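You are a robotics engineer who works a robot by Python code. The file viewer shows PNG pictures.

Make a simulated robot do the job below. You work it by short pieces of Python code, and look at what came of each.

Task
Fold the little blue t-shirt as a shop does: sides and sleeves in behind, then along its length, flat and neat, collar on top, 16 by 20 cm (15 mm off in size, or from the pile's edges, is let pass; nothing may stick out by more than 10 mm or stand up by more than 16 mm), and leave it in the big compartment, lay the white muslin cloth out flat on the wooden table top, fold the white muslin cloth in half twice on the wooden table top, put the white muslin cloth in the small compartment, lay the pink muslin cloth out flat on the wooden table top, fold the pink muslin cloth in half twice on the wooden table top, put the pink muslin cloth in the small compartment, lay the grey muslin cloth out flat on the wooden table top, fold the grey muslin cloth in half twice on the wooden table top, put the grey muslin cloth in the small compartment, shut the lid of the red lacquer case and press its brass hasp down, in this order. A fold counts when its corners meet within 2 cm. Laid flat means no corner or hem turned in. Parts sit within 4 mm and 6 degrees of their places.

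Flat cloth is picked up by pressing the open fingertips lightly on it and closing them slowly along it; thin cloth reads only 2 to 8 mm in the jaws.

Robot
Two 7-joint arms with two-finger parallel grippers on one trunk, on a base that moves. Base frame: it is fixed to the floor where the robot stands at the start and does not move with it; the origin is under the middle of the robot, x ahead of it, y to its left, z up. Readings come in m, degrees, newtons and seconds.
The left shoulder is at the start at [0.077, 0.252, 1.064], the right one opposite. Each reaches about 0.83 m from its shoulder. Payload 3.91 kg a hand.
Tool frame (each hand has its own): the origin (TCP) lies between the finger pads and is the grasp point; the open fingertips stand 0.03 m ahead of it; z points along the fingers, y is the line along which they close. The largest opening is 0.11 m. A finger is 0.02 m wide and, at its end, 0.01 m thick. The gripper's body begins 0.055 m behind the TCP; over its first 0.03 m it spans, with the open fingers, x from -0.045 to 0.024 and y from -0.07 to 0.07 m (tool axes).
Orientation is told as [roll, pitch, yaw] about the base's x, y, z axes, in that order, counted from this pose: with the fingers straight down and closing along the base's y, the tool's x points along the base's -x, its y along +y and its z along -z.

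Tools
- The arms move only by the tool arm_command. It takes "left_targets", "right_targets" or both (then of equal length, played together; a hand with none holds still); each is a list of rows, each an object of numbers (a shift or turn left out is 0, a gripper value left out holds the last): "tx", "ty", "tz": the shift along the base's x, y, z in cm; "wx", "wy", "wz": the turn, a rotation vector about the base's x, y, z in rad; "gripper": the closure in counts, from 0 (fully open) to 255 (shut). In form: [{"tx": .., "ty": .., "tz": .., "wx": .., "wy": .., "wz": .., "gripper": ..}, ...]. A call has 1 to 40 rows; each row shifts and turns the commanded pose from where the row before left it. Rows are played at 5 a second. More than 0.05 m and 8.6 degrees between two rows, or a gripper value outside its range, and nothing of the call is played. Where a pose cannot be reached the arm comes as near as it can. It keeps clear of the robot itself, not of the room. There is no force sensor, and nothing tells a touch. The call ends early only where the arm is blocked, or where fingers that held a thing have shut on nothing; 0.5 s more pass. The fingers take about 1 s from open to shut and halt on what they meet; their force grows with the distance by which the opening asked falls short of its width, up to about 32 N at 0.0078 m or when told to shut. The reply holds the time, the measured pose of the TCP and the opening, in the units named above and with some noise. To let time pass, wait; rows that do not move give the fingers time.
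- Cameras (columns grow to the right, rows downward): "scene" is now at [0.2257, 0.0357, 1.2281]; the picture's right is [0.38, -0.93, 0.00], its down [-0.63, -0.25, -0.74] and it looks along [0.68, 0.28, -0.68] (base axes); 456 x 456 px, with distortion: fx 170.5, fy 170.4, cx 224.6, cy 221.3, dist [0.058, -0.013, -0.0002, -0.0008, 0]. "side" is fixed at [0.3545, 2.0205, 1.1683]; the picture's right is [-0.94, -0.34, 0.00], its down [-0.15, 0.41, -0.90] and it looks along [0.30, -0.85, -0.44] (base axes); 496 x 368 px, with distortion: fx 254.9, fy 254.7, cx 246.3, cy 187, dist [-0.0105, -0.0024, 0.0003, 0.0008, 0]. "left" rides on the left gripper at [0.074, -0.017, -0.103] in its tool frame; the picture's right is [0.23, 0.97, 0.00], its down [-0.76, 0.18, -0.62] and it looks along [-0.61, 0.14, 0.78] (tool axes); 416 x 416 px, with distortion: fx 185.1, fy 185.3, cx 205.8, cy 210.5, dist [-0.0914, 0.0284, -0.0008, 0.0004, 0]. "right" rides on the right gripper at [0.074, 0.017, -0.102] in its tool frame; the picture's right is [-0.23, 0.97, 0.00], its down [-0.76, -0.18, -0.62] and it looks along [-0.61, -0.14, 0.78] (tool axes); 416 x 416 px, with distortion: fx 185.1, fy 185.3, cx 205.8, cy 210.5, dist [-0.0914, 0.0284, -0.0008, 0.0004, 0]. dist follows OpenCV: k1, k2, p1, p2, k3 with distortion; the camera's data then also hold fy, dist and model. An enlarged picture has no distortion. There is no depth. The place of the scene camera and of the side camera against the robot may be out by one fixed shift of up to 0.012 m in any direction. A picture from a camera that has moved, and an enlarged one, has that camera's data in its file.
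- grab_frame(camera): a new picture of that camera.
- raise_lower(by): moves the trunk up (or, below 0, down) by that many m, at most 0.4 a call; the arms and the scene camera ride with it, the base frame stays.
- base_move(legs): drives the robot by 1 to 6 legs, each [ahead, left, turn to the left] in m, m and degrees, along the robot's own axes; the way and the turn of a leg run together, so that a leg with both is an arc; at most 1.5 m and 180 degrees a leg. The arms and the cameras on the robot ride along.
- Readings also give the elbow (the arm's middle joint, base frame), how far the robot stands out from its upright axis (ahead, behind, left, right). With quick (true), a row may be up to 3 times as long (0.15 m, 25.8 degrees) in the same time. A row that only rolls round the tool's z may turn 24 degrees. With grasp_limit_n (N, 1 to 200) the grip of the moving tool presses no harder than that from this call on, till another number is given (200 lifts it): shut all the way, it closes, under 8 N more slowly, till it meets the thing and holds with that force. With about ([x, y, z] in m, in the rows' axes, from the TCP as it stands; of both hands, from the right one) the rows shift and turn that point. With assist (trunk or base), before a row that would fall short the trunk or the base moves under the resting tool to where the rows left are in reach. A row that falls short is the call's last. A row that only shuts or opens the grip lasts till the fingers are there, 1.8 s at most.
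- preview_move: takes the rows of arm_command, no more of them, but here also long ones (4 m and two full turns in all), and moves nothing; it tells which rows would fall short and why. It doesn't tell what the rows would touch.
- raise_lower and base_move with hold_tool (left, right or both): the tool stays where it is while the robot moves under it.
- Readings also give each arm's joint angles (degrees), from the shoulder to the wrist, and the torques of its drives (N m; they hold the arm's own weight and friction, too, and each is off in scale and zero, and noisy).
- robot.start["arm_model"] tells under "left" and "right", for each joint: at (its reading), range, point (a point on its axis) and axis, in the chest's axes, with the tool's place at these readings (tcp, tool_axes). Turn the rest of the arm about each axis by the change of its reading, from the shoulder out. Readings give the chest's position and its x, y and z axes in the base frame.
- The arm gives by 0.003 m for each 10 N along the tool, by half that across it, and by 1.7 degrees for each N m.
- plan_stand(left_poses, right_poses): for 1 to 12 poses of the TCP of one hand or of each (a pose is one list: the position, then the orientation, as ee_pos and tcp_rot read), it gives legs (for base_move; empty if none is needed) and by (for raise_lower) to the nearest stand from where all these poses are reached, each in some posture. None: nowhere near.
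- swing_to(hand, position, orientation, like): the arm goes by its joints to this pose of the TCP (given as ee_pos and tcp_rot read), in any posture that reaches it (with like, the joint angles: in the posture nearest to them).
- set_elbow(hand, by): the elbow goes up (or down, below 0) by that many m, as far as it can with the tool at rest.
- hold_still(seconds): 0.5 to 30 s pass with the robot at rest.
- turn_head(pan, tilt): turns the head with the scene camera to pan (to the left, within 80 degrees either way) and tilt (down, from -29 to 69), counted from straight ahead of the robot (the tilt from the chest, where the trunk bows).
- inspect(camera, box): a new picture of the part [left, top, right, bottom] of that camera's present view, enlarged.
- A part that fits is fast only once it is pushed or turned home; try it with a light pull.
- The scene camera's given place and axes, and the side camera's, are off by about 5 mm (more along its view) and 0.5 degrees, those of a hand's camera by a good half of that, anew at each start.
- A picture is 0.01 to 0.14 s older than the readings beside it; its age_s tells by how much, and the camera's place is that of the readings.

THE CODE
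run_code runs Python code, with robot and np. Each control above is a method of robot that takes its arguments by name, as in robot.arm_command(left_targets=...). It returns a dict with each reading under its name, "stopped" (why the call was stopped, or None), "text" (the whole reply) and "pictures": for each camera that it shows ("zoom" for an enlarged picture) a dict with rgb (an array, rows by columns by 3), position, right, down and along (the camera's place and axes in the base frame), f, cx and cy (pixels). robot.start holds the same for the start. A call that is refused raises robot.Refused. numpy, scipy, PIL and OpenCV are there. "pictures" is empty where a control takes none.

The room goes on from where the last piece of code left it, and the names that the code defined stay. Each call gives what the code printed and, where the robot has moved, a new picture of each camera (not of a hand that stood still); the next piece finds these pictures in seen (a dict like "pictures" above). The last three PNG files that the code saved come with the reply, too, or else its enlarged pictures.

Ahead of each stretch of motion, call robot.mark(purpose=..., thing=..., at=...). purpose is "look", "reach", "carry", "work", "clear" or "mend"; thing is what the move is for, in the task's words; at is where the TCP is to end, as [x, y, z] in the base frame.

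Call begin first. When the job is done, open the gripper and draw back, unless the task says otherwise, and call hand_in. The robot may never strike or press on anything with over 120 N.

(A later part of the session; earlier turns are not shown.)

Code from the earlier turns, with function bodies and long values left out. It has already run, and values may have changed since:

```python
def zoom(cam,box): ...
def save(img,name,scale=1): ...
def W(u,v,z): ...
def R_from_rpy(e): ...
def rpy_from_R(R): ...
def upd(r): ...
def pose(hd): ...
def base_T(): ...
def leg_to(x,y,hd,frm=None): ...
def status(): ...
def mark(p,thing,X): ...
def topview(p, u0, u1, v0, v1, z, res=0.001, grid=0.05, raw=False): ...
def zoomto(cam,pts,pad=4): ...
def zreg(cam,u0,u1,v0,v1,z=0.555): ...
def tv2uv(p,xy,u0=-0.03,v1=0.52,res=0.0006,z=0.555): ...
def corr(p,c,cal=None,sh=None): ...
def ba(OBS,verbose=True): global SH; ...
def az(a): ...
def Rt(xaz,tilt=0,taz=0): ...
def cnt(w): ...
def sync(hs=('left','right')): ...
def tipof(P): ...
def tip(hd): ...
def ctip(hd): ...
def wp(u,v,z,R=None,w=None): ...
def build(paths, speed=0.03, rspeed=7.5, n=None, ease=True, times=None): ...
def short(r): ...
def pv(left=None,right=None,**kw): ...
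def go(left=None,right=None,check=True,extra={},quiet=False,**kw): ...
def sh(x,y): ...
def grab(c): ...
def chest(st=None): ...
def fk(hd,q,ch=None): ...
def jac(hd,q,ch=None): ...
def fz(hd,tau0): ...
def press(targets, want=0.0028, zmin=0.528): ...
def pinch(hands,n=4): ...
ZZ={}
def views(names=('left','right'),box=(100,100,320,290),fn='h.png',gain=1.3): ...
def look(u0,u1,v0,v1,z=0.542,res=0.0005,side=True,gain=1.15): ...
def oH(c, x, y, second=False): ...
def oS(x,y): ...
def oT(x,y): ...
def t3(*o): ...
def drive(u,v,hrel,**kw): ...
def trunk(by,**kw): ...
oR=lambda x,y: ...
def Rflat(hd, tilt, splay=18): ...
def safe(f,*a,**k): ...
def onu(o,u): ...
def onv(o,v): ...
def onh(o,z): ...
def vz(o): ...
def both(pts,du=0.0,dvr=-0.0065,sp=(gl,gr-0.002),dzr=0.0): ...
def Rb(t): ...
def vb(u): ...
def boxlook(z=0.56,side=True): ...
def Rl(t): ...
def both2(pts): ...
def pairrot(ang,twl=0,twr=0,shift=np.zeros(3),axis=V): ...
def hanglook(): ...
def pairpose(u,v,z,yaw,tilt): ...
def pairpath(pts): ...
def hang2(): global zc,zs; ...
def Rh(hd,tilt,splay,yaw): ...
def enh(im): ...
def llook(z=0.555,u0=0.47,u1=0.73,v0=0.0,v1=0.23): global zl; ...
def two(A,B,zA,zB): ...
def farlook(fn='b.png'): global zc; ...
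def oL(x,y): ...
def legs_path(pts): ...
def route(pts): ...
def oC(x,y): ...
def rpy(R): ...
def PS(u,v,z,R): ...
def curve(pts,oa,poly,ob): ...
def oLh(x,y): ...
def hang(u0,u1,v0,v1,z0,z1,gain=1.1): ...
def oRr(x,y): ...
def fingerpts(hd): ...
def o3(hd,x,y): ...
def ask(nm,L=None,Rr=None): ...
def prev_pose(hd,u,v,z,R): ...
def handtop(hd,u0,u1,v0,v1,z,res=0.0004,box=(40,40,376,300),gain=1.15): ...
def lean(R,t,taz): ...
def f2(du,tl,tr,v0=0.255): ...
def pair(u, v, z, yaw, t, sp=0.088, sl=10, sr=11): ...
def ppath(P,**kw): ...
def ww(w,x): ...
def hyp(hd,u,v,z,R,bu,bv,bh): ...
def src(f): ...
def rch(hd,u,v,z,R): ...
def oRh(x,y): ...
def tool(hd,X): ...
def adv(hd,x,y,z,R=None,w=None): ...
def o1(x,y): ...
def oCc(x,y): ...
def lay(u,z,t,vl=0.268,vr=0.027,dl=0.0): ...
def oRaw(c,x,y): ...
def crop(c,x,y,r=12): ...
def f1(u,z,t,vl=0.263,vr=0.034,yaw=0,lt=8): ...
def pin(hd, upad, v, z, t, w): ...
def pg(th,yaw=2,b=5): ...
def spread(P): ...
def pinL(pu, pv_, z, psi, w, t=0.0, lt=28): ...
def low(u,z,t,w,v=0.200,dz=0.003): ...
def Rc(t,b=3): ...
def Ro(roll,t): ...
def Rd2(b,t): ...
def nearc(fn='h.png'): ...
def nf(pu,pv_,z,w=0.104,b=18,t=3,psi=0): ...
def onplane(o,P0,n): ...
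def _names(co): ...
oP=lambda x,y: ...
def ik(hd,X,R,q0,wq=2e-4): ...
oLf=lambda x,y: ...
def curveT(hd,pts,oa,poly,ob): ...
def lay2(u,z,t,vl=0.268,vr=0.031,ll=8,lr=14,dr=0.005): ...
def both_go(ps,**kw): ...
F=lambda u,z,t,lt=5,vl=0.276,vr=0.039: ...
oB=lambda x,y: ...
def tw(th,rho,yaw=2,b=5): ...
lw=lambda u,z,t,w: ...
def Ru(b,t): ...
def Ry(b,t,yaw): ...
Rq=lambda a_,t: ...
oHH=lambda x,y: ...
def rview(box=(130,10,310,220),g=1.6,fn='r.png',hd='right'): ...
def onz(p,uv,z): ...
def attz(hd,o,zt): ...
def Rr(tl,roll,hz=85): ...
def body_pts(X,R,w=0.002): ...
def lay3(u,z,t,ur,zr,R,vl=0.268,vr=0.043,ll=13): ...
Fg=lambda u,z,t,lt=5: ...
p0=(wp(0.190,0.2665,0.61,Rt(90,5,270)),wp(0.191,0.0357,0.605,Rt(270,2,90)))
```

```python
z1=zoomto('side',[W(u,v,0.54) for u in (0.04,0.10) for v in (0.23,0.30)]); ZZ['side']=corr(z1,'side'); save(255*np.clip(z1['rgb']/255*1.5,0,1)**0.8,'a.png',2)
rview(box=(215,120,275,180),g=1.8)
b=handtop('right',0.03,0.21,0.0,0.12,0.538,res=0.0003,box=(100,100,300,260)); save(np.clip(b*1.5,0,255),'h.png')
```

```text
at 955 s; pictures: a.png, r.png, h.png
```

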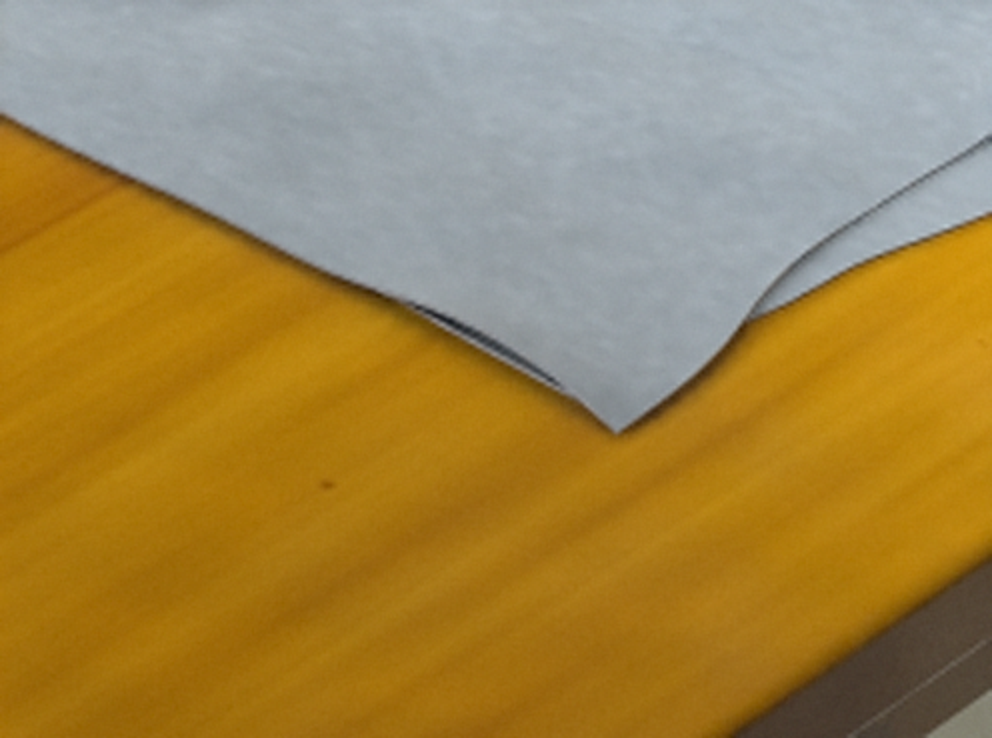

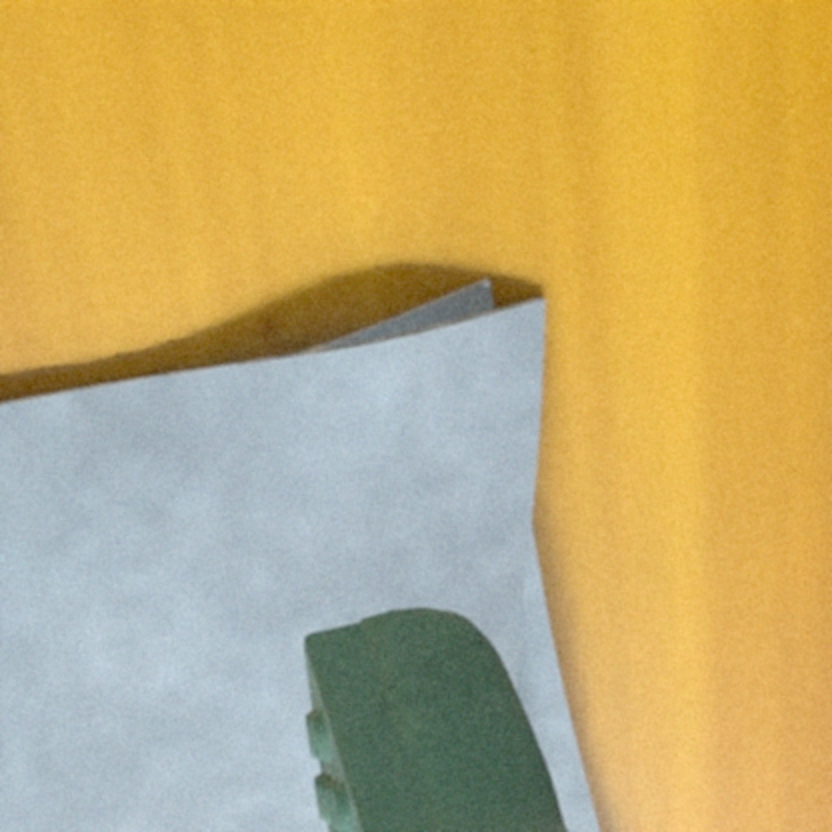

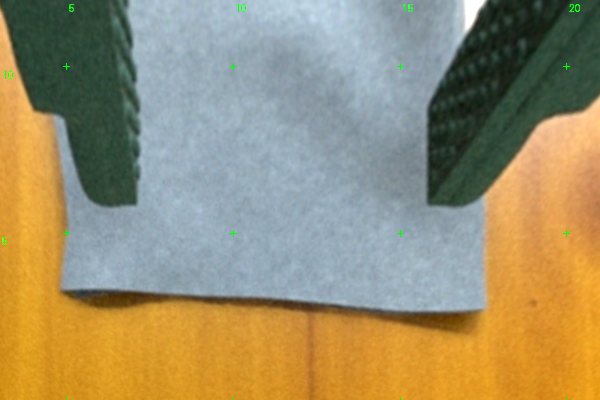

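```python
mark('work','grey muslin cloth',W(0.111,0.026,0.536))
go(right=[wp(0.111,0.085,0.57,Rt(270,1,90)),wp(0.111,0.093,0.548,Rt(270,1,90)),wp(0.111,0.093,0.536,Rt(270,1,90))],n=9)
go(right=[wp(0.111,0.026,0.536)],n=8)
Rg2=lean(Rt(182,5,2),64,92)
mark('reach','grey muslin cloth',W(0.075,-0.075,0.555))
go(right=[wp(0.111,0.022,0.565,Rt(268,2,90)),wp(0.098,-0.03,0.595,Rt(230,25,90),0.052),wp(0.08,-0.075,0.575,lean(Rt(190,4,2),54,92),0.05),wp(0.075,-0.078,0.555,Rg2,0.05)],n=20)
look(-0.01,0.22,-0.10,0.27,z=0.540,res=0.0004)
rview(box=(110,70,310,270),g=1.6)
```

```text
right tip [0.1115 0.0931 0.5372] err mm [0.5311 0.0542 1.2029] w 0.0551 rot err 0.2 rows 9
right tip [0.1116 0.0276 0.5371] err mm [0.5619 1.6353 1.1055] w 0.0551 rot err 0.14 rows 8
right tip [ 0.0754 -0.0776  0.5547] err mm [ 0.4322  0.4214 -0.2906] w 0.052 rot err 0.46 rows 20
at 964 s; pictures: scene, right, side, b.png, a.png, r.png
```

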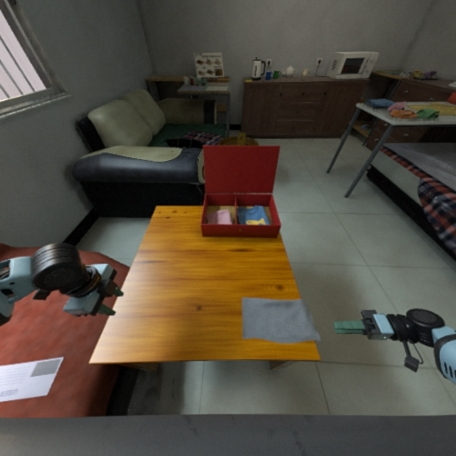

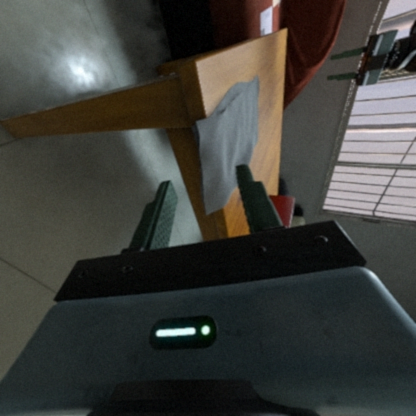

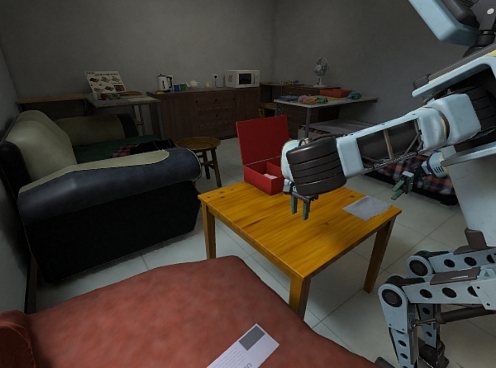

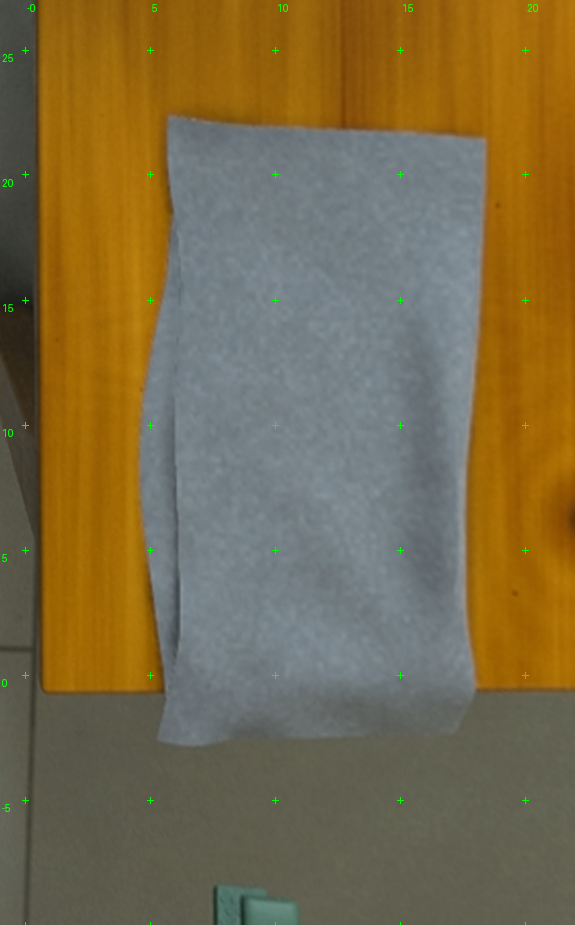

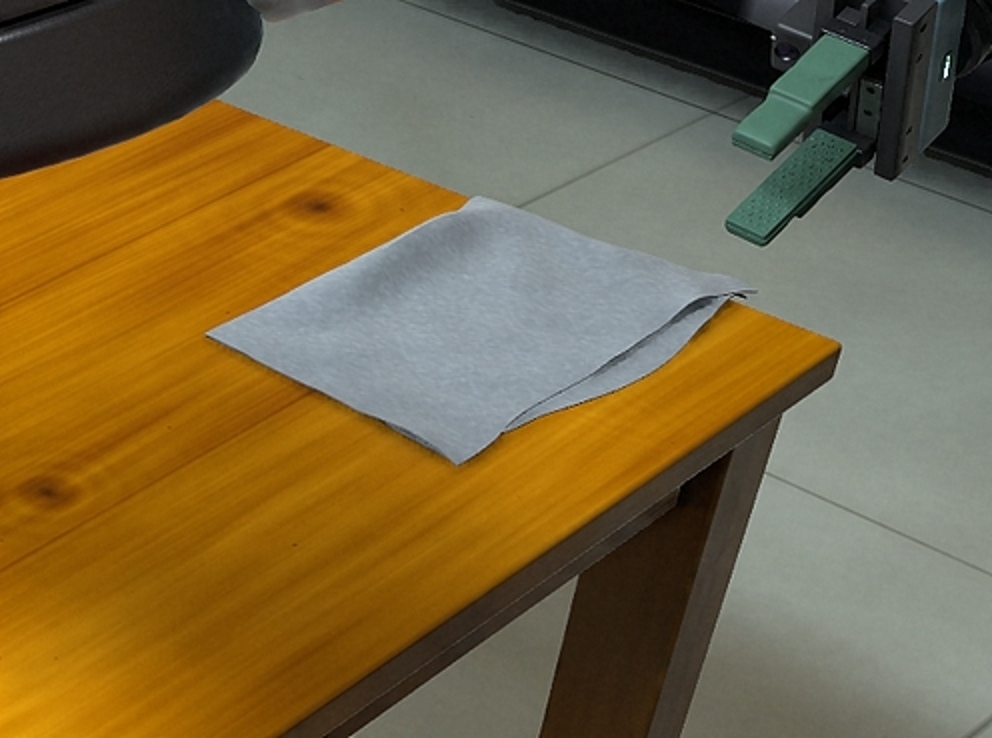

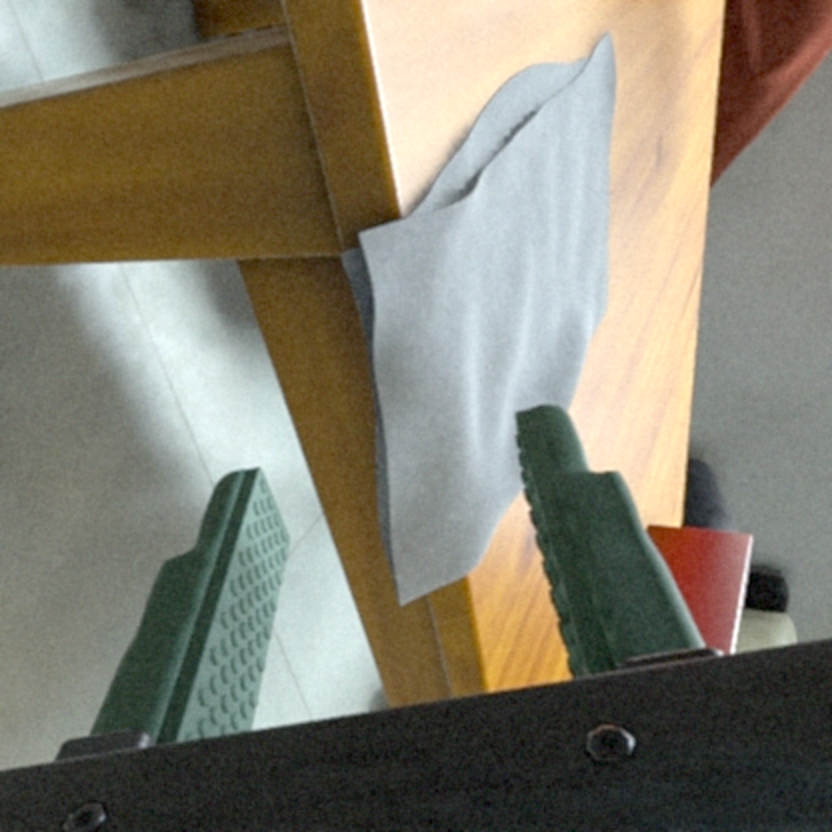

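```python
print('top corner',t3(oRh(359,233),oT(158,741)), t3(oS(757,292),oT(158,741)))
print('low corner',t3(oRh(342,254),oS(747,297)))
print('fold end',t3(oRh(401,604),oT(455,733)))
curve([(372,290),(374,340),(378,400),(385,450)],oRh,[(158,741),(190,746),(230,742),(300,739),(380,737),(455,733)],oT)
print('left corner',t3(oS(457,464),oT(168,115)),'left fold',t3(oS(205,335),oT(486,139)))
print('table edge by right cam',onh(oRh(385,150),0.5345),onh(oRh(478,640),0.5345))
print('own tips',tool('right',t3(oRh(260,468),oT(214,886))[0]))
```

```text
top corner (array([ 0.0489, -0.0285,  0.5322]), array([5.8, 5.8])) (array([ 0.0535, -0.0293,  0.5341]), array([0.9, 0.9]))
low corner (array([ 0.0516, -0.0286,  0.5279]), array([4.8, 4.8]))
fold end (array([ 0.1756, -0.0303,  0.5157]), array([5.6, 5.6]))
(372, 290) [162. 742.] [ 0.0561 -0.0301  0.5324] [0.1 0.1]
(374, 340) [190. 746.] [ 0.0679 -0.0325  0.531 ] [0. 0.]
(378, 400) [231. 742.] [ 0.0853 -0.0324  0.5277] [0. 0.]
(385, 450) [269. 740.] [ 0.1013 -0.0325  0.526 ] [0.1 0.1]
left corner (array([0.0572, 0.2237, 0.5377]), array([0.4, 0.4])) left fold (array([0.1847, 0.2138, 0.5364]), array([1., 1.]))
table edge by right cam [ 0.0297 -0.0137  0.5345] [ 0.1988 -0.0146  0.5345]
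own tips [ 0.002  -0.0261  0.0014]
at 964 s; pictures: none, as the robot has not moved
```

```python
mark('reach','grey muslin cloth',W(0.075,-0.013,0.5395))
go(right=[wp(0.075,-0.045,0.538,Rg2,0.05),wp(0.075,-0.013,0.535,Rg2,0.046)],n=8)
go(right=[wp(0.075,-0.013,0.5395,Rg2,0.0)],n=6,ease=False)
rview(box=(130,100,290,260),g=1.6)
hang(0.02,0.2,-0.07,0.1,0.52,0.57,gain=1.3)
```

```text
right tip [ 0.0753 -0.013   0.5342] err mm [ 0.328   0.0218 -0.8455] w 0.046 rot err 0.26 rows 8
right tip [ 0.0754 -0.0124  0.5389] err mm [ 0.4095  0.563  -0.5512] w 0.0023 rot err 0.38 rows 6
at 968 s; pictures: scene, right, side, r.png, b.png, a.png
```

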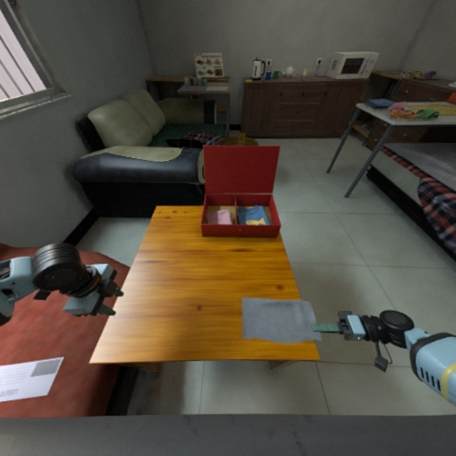

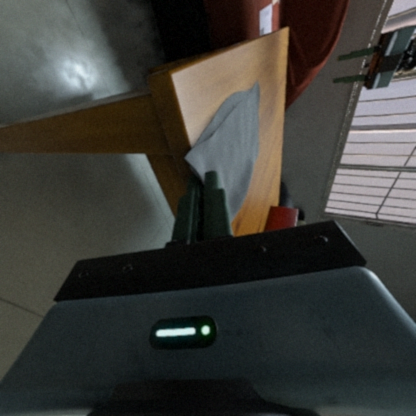

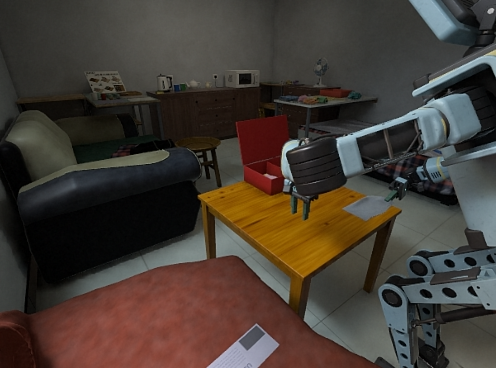

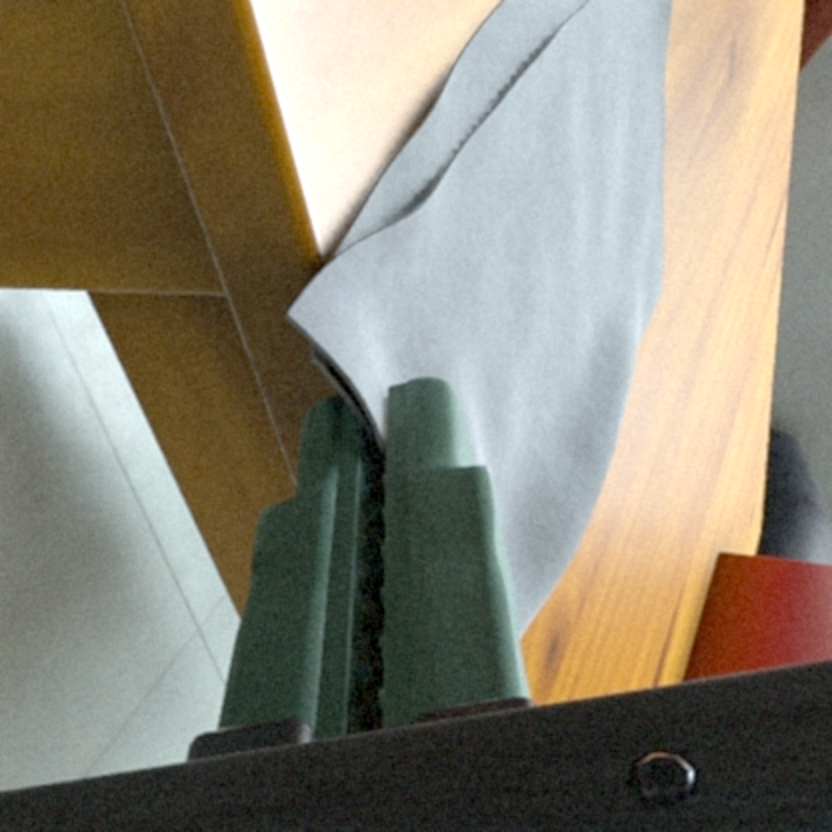

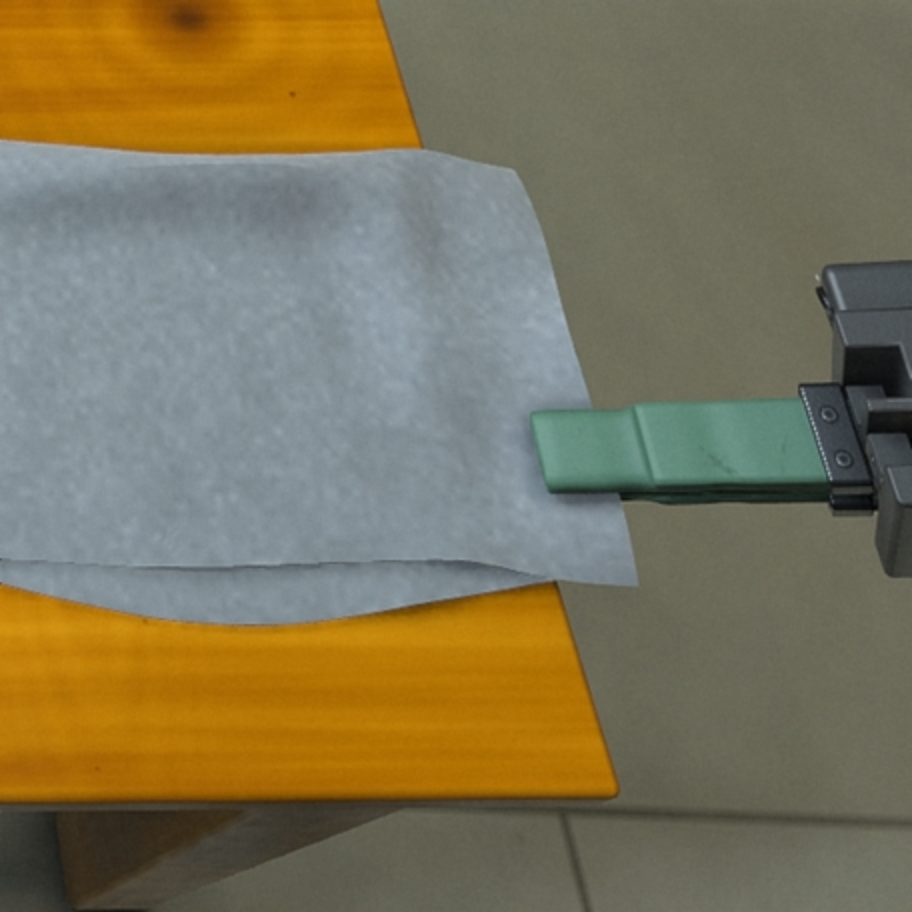

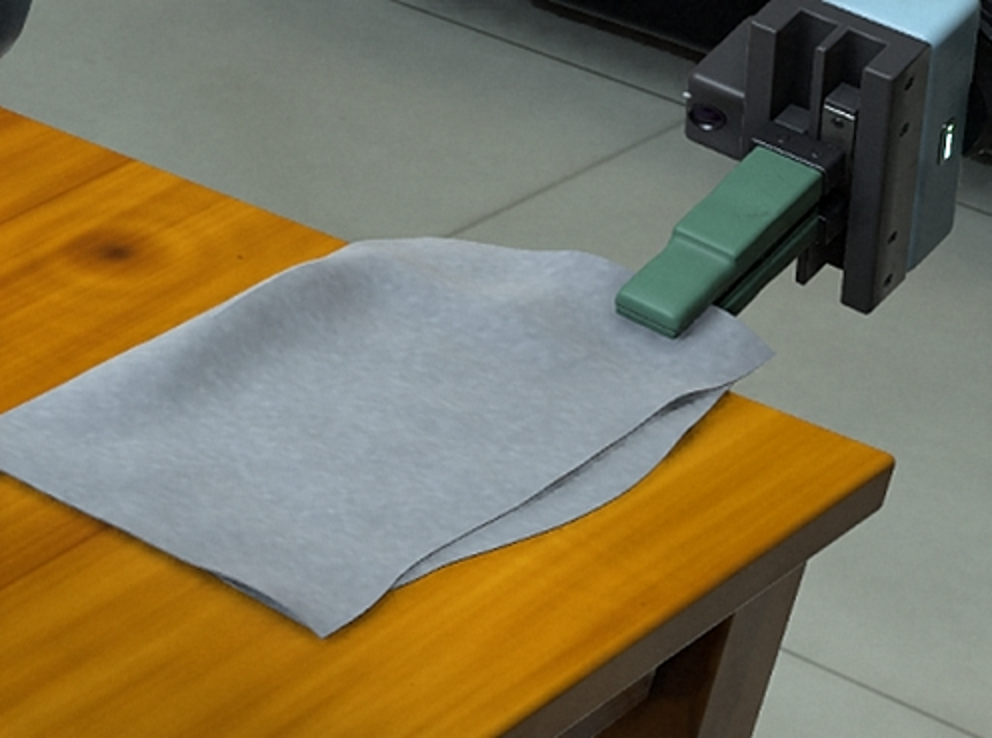

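```python
mark('work','grey muslin cloth',W(0.078,0.193,0.564))
go(right=[wp(0.075,0.012,0.583,pg(48)),wp(0.074,0.06,0.615,pg(18)),wp(0.072,0.115,0.616,pg(-14)),wp(0.071,0.157,0.595,pg(-38)),wp(0.077,0.191,0.565,pg(-52))],n=30)
rview(box=(110,70,310,270),g=1.4)
hang(0.02,0.2,0.07,0.26,0.53,0.58,gain=1.3)
```

```text
right tip [0.0773 0.1912 0.5645] err mm [ 0.2864  0.2433 -0.5207] w 0.0023 rot err 0.22 rows 30
at 974 s; pictures: scene, right, side, r.png, b.png, a.png
```

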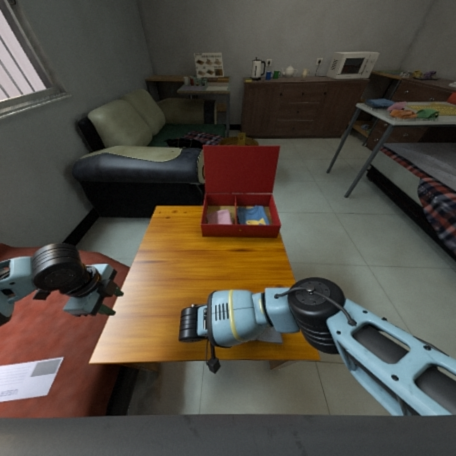

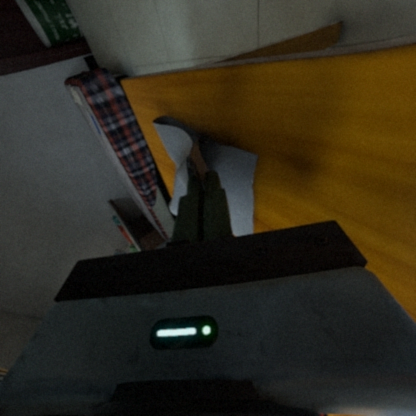

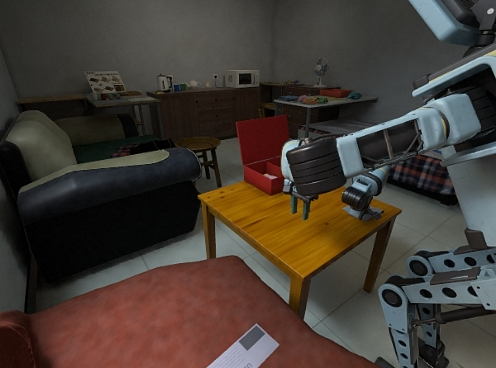

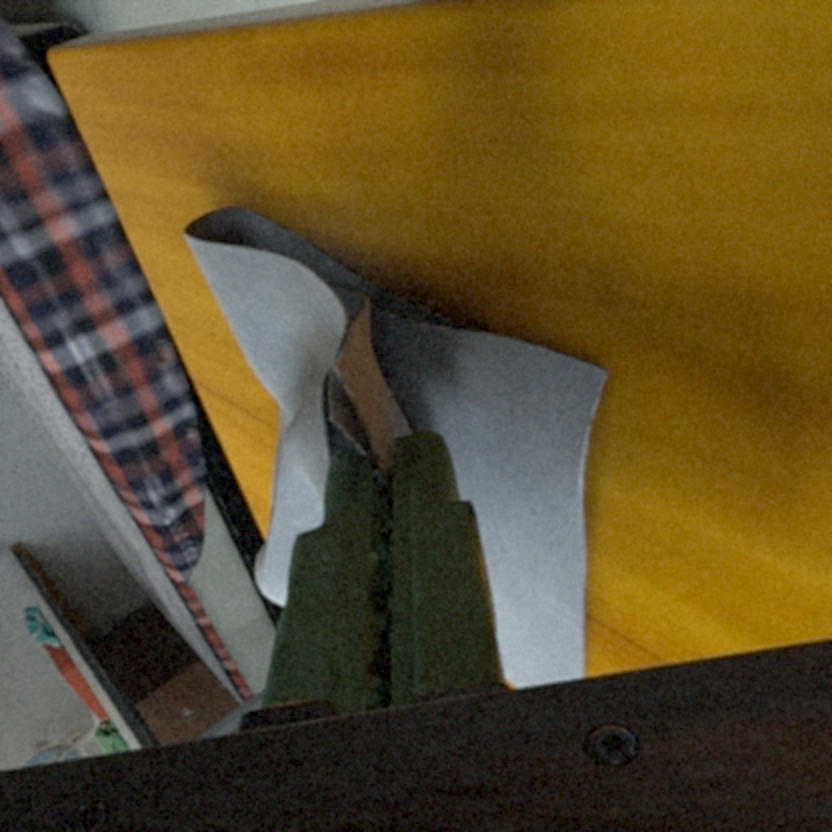

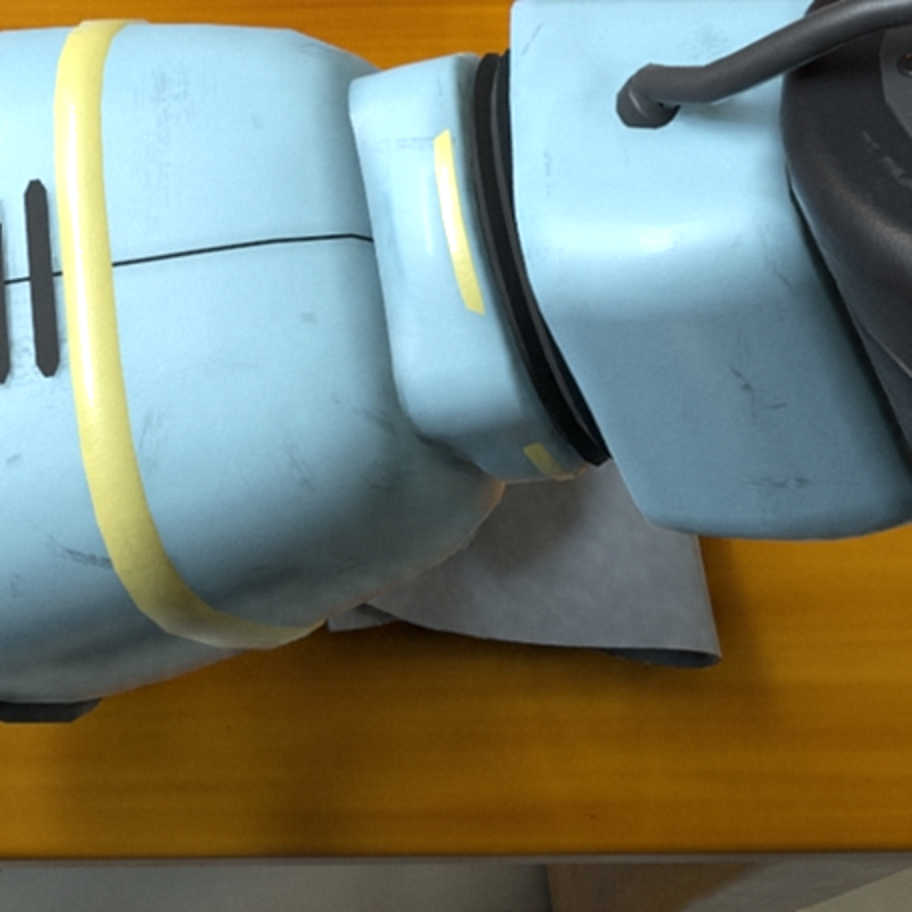

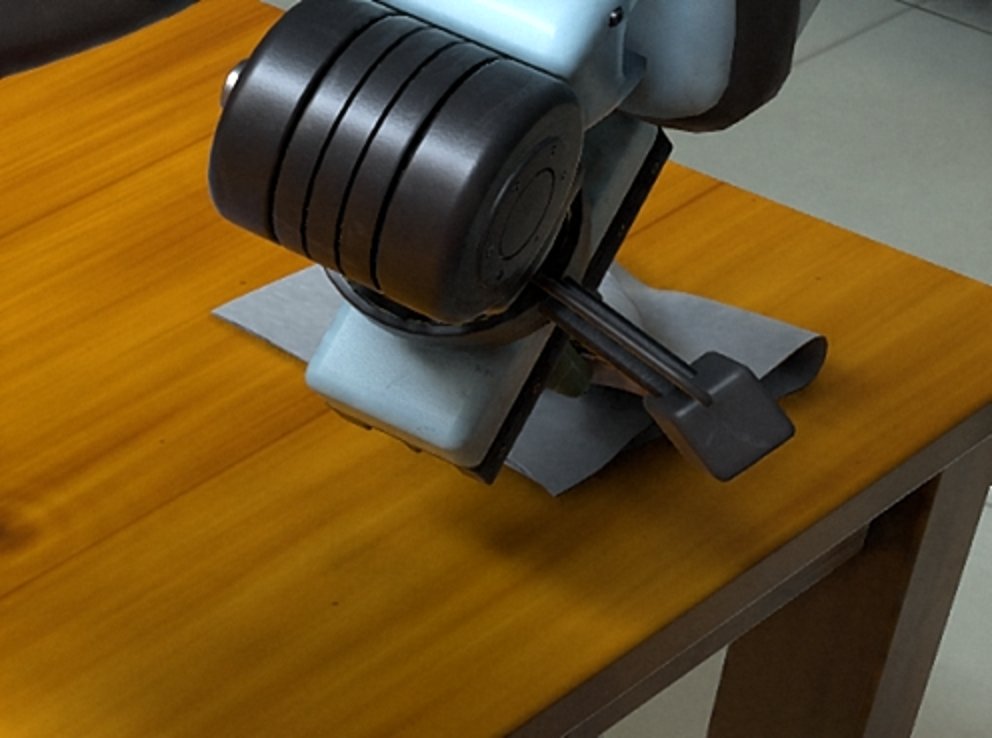

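```python
for z in (0.535,0.538,0.541): print('lower corner told',z,onh(oRh(607,372),z))
print('lower corner fixed cams',t3(oC(330,630),oS(555,495)), t3(oRh(607,372),oS(555,495)))
print('left fold end',onh(oS(212,313),0.5375))
for zt in (-0.02,-0.015,-0.01): print(zt,attz('right',oRh(369,296),zt),attz('right',oRh(328,415),zt))
print('fold2 near end',t3(oC(720,657),oS(828,343)))
```

```text
lower corner told 0.535 [0.0592 0.2247 0.535 ]
lower corner told 0.538 [0.0569 0.2271 0.538 ]
lower corner told 0.541 [0.0546 0.2296 0.541 ]
lower corner fixed cams (array([0.0626, 0.1953, 0.5187]), array([7.4, 7.4])) (array([0.0562, 0.2278, 0.5388]), array([0.1, 0.1]))
left fold end [0.1828 0.215  0.5375]
-0.02 [ 0.0412  0.0071 -0.02  ] [ 0.0237 -0.0047 -0.02  ]
-0.015 [ 0.0398  0.0066 -0.015 ] [ 0.0215 -0.0057 -0.015 ]
-0.01 [ 0.0383  0.0061 -0.01  ] [ 0.0193 -0.0068 -0.01  ]
fold2 near end (array([0.0432, 0.0971, 0.5505]), array([0.7, 0.7]))
at 974 s; pictures: none, as the robot has not moved
```

```python
rview(box=(165,120,235,190),g=2.2)
z1=zoomto('side',[W(u,v,z) for u in (0.035,0.10) for v in (0.16,0.24) for z in (0.535,0.59)]); ZZ['side']=corr(z1,'side'); save(255*np.clip(z1['rgb']/255*2.0,0,1)**0.7,'a.png',2)
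z1=zoomto('scene',[W(u,v,z) for u in (0.03,0.10) for v in (0.14,0.24) for z in (0.535,0.58)]); ZZ['scene']=corr(z1,'scene'); save(255*np.clip(z1['rgb']/255*1.8,0,1)**0.7,'b.png',2)
```

```text
at 974 s; pictures: r.png, a.png, b.png
```

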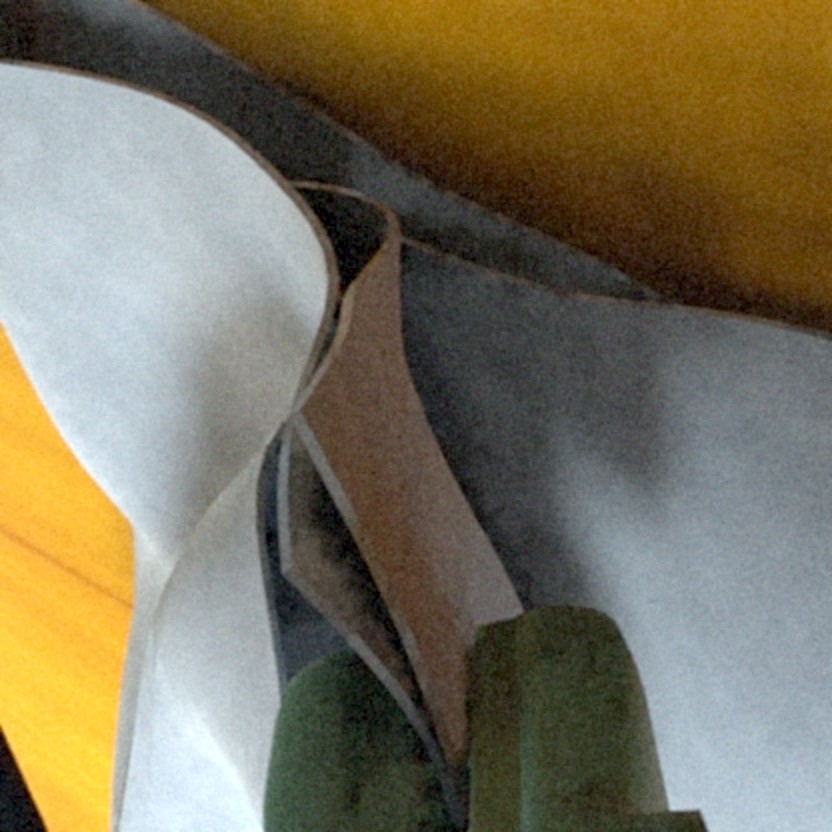

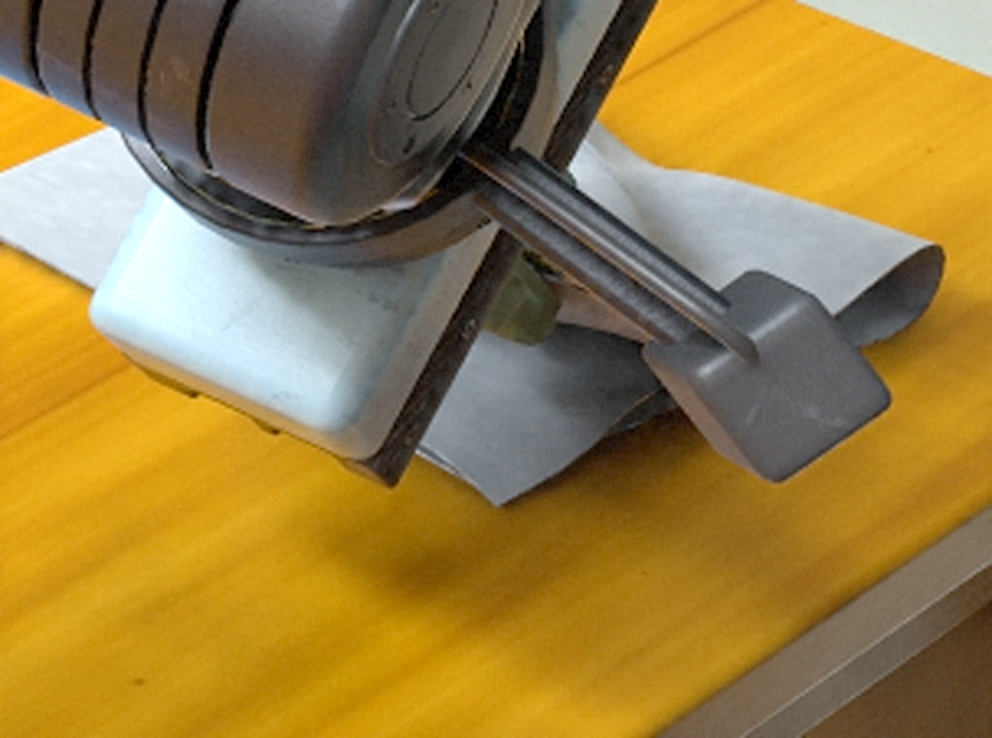

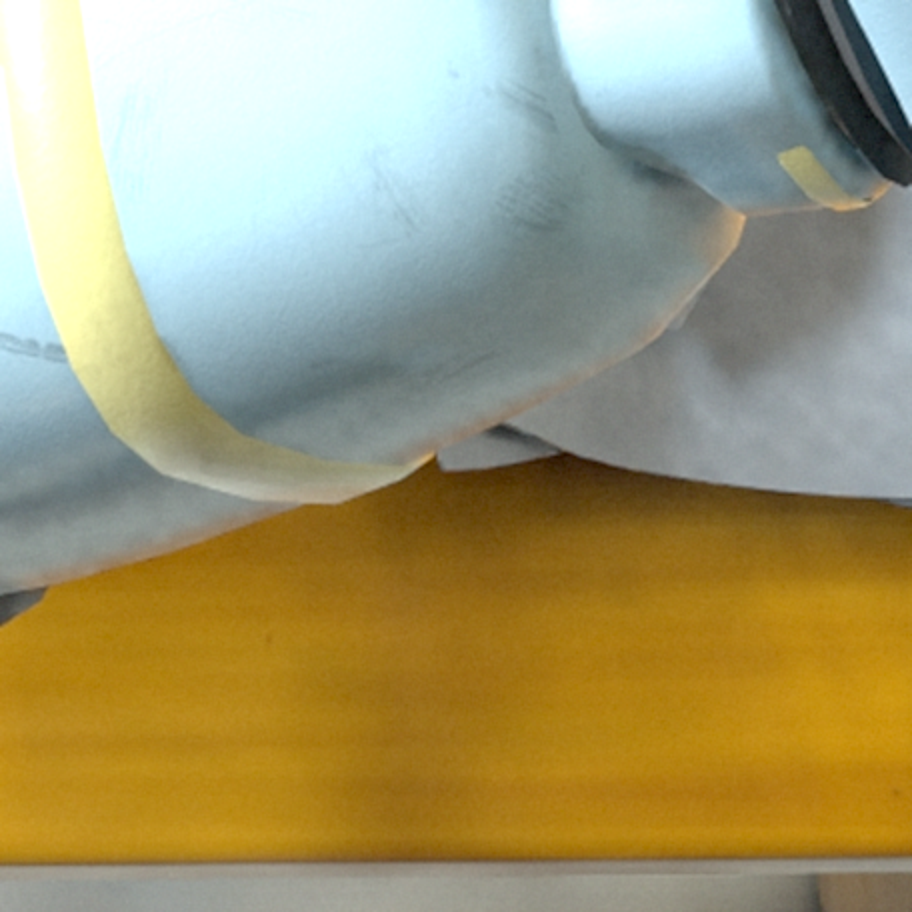

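```python
for zt in (-0.022,-0.018,-0.014): print(zt,attz('right',oRh(297,415),zt),attz('right',oRh(285,572),zt),attz('right',oRh(452,768),zt),attz('right',oRh(450,790),zt))
print('tip corner',attz('right',oRh(478,628),0))
```

```text
-0.022 [ 0.0324 -0.0007 -0.022 ] [ 0.0237 -0.004  -0.022 ] [ 0.009   0.0023 -0.022 ] [ 0.0075  0.0018 -0.022 ]
-0.018 [ 0.0309 -0.0015 -0.018 ] [ 0.0219 -0.0048 -0.018 ] [ 0.0067  0.0017 -0.018 ] [ 0.0051  0.0012 -0.018 ]
-0.014 [ 0.0295 -0.0022 -0.014 ] [ 0.0201 -0.0056 -0.014 ] [ 0.0044  0.0011 -0.014 ] [ 0.0028  0.0005 -0.014 ]
tip corner [ 0.0069  0.0033 -0.    ]
at 974 s; pictures: none, as the robot has not moved
```

```python
mark('work','grey muslin cloth',W(0.089,0.2025,0.555))
go(right=[wp(0.085,0.2005,0.56,pg(-54)),wp(0.089,0.2025,0.555,pg(-54))],n=5)
rview(box=(150,110,280,240),g=1.8)
mark('clear','grey muslin cloth',W(0.13,0.0,0.67))
go(right=[(None,None,0.016)],n=3,ease=False)
go(right=[adv('right',0,0,-0.036)],n=5)
go(right=[wp(0.09,0.235,0.62,pg(-42),0.022),wp(0.11,0.13,0.68,Rt(215,12,290),0.03),wp(0.13,0.0,0.67,Rt(255,3,75),0.03)],n=18)
look(-0.01,0.22,0.05,0.27,z=0.541,res=0.0003)
```

```text
right tip [0.0886 0.2027 0.5549] err mm [-0.4137  0.165  -0.0548] w 0.0023 rot err 0.44 rows 5
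right tip [0.0897 0.2025 0.5547] err mm [ 0.739   0.0257 -0.2868] w 0.0156 rot err 0.31 rows 3
right tip [0.0853 0.2316 0.5755] err mm [ 0.4411  0.2559 -0.5651] w 0.0156 rot err 0.25 rows 5
right tip [0.13   0.0004 0.6693] err mm [ 0.0351  0.4036 -0.6501] w 0.0296 rot err 0.41 rows 18
at 982 s; pictures: scene, right, side, r.png, b.png, a.png
```

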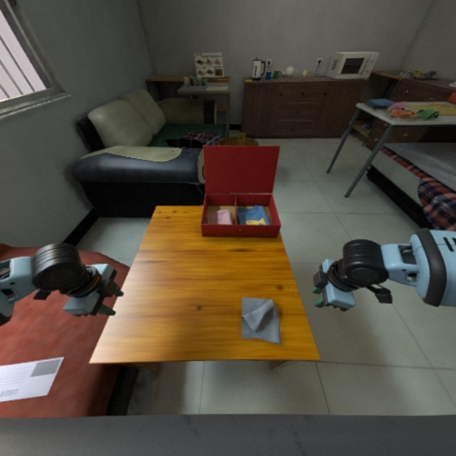

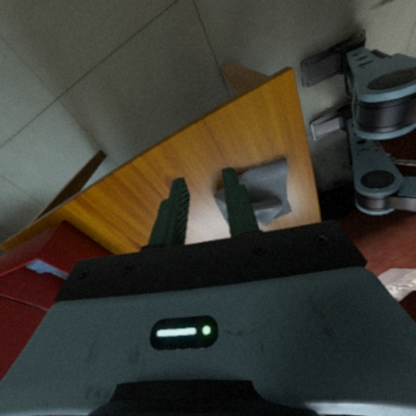

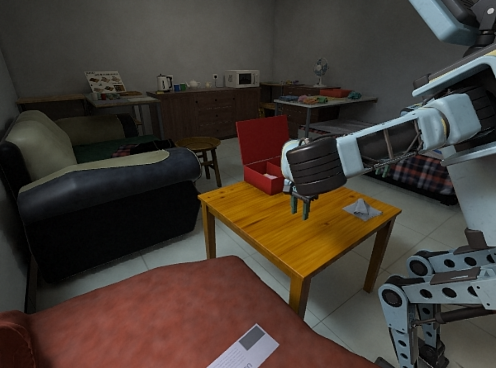

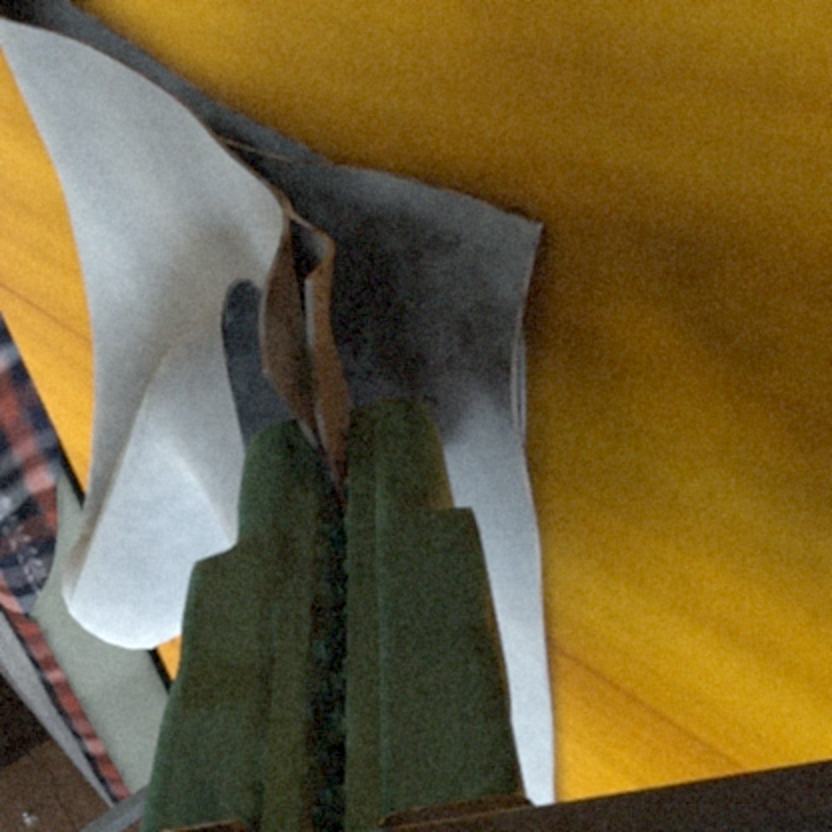

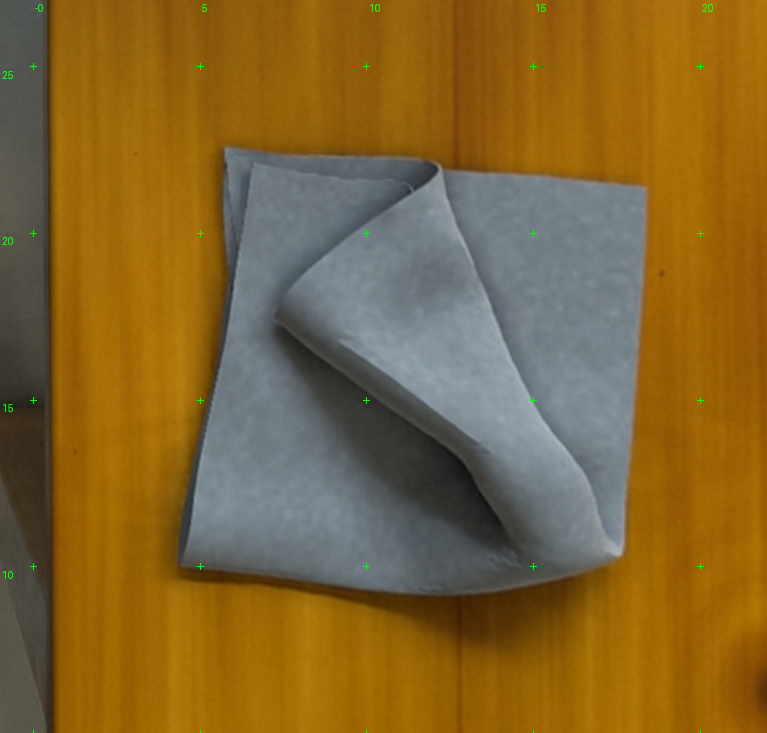

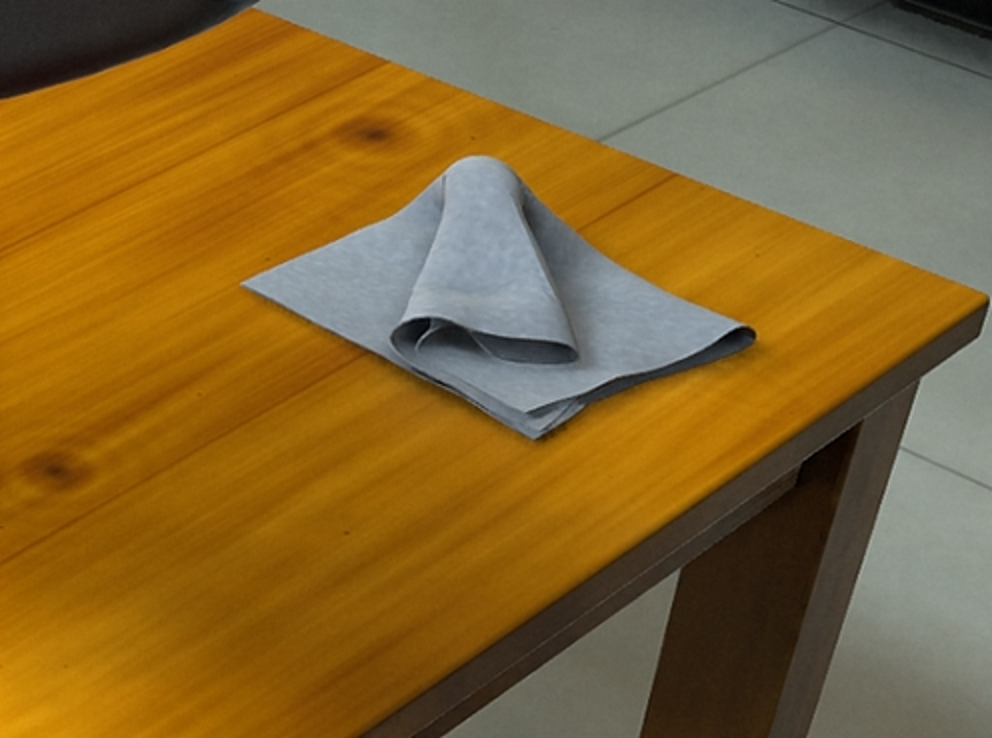

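```python
rview(box=(205,135,305,235),g=1.6)
z1=zoomto('side',[W(u,v,z) for u in (0.05,0.19) for v in (0.10,0.225) for z in (0.535,0.56)]); ZZ['side']=corr(z1,'side'); save(255*np.clip(z1['rgb']/255*1.6,0,1)**0.8,'a.png',2)
z=zoom('left',(150,150,330,330)); save(np.clip(z['rgb']*1.3,0,255),'l.png',1)
```

```text
at 982 s; pictures: r.png, a.png, l.png
```

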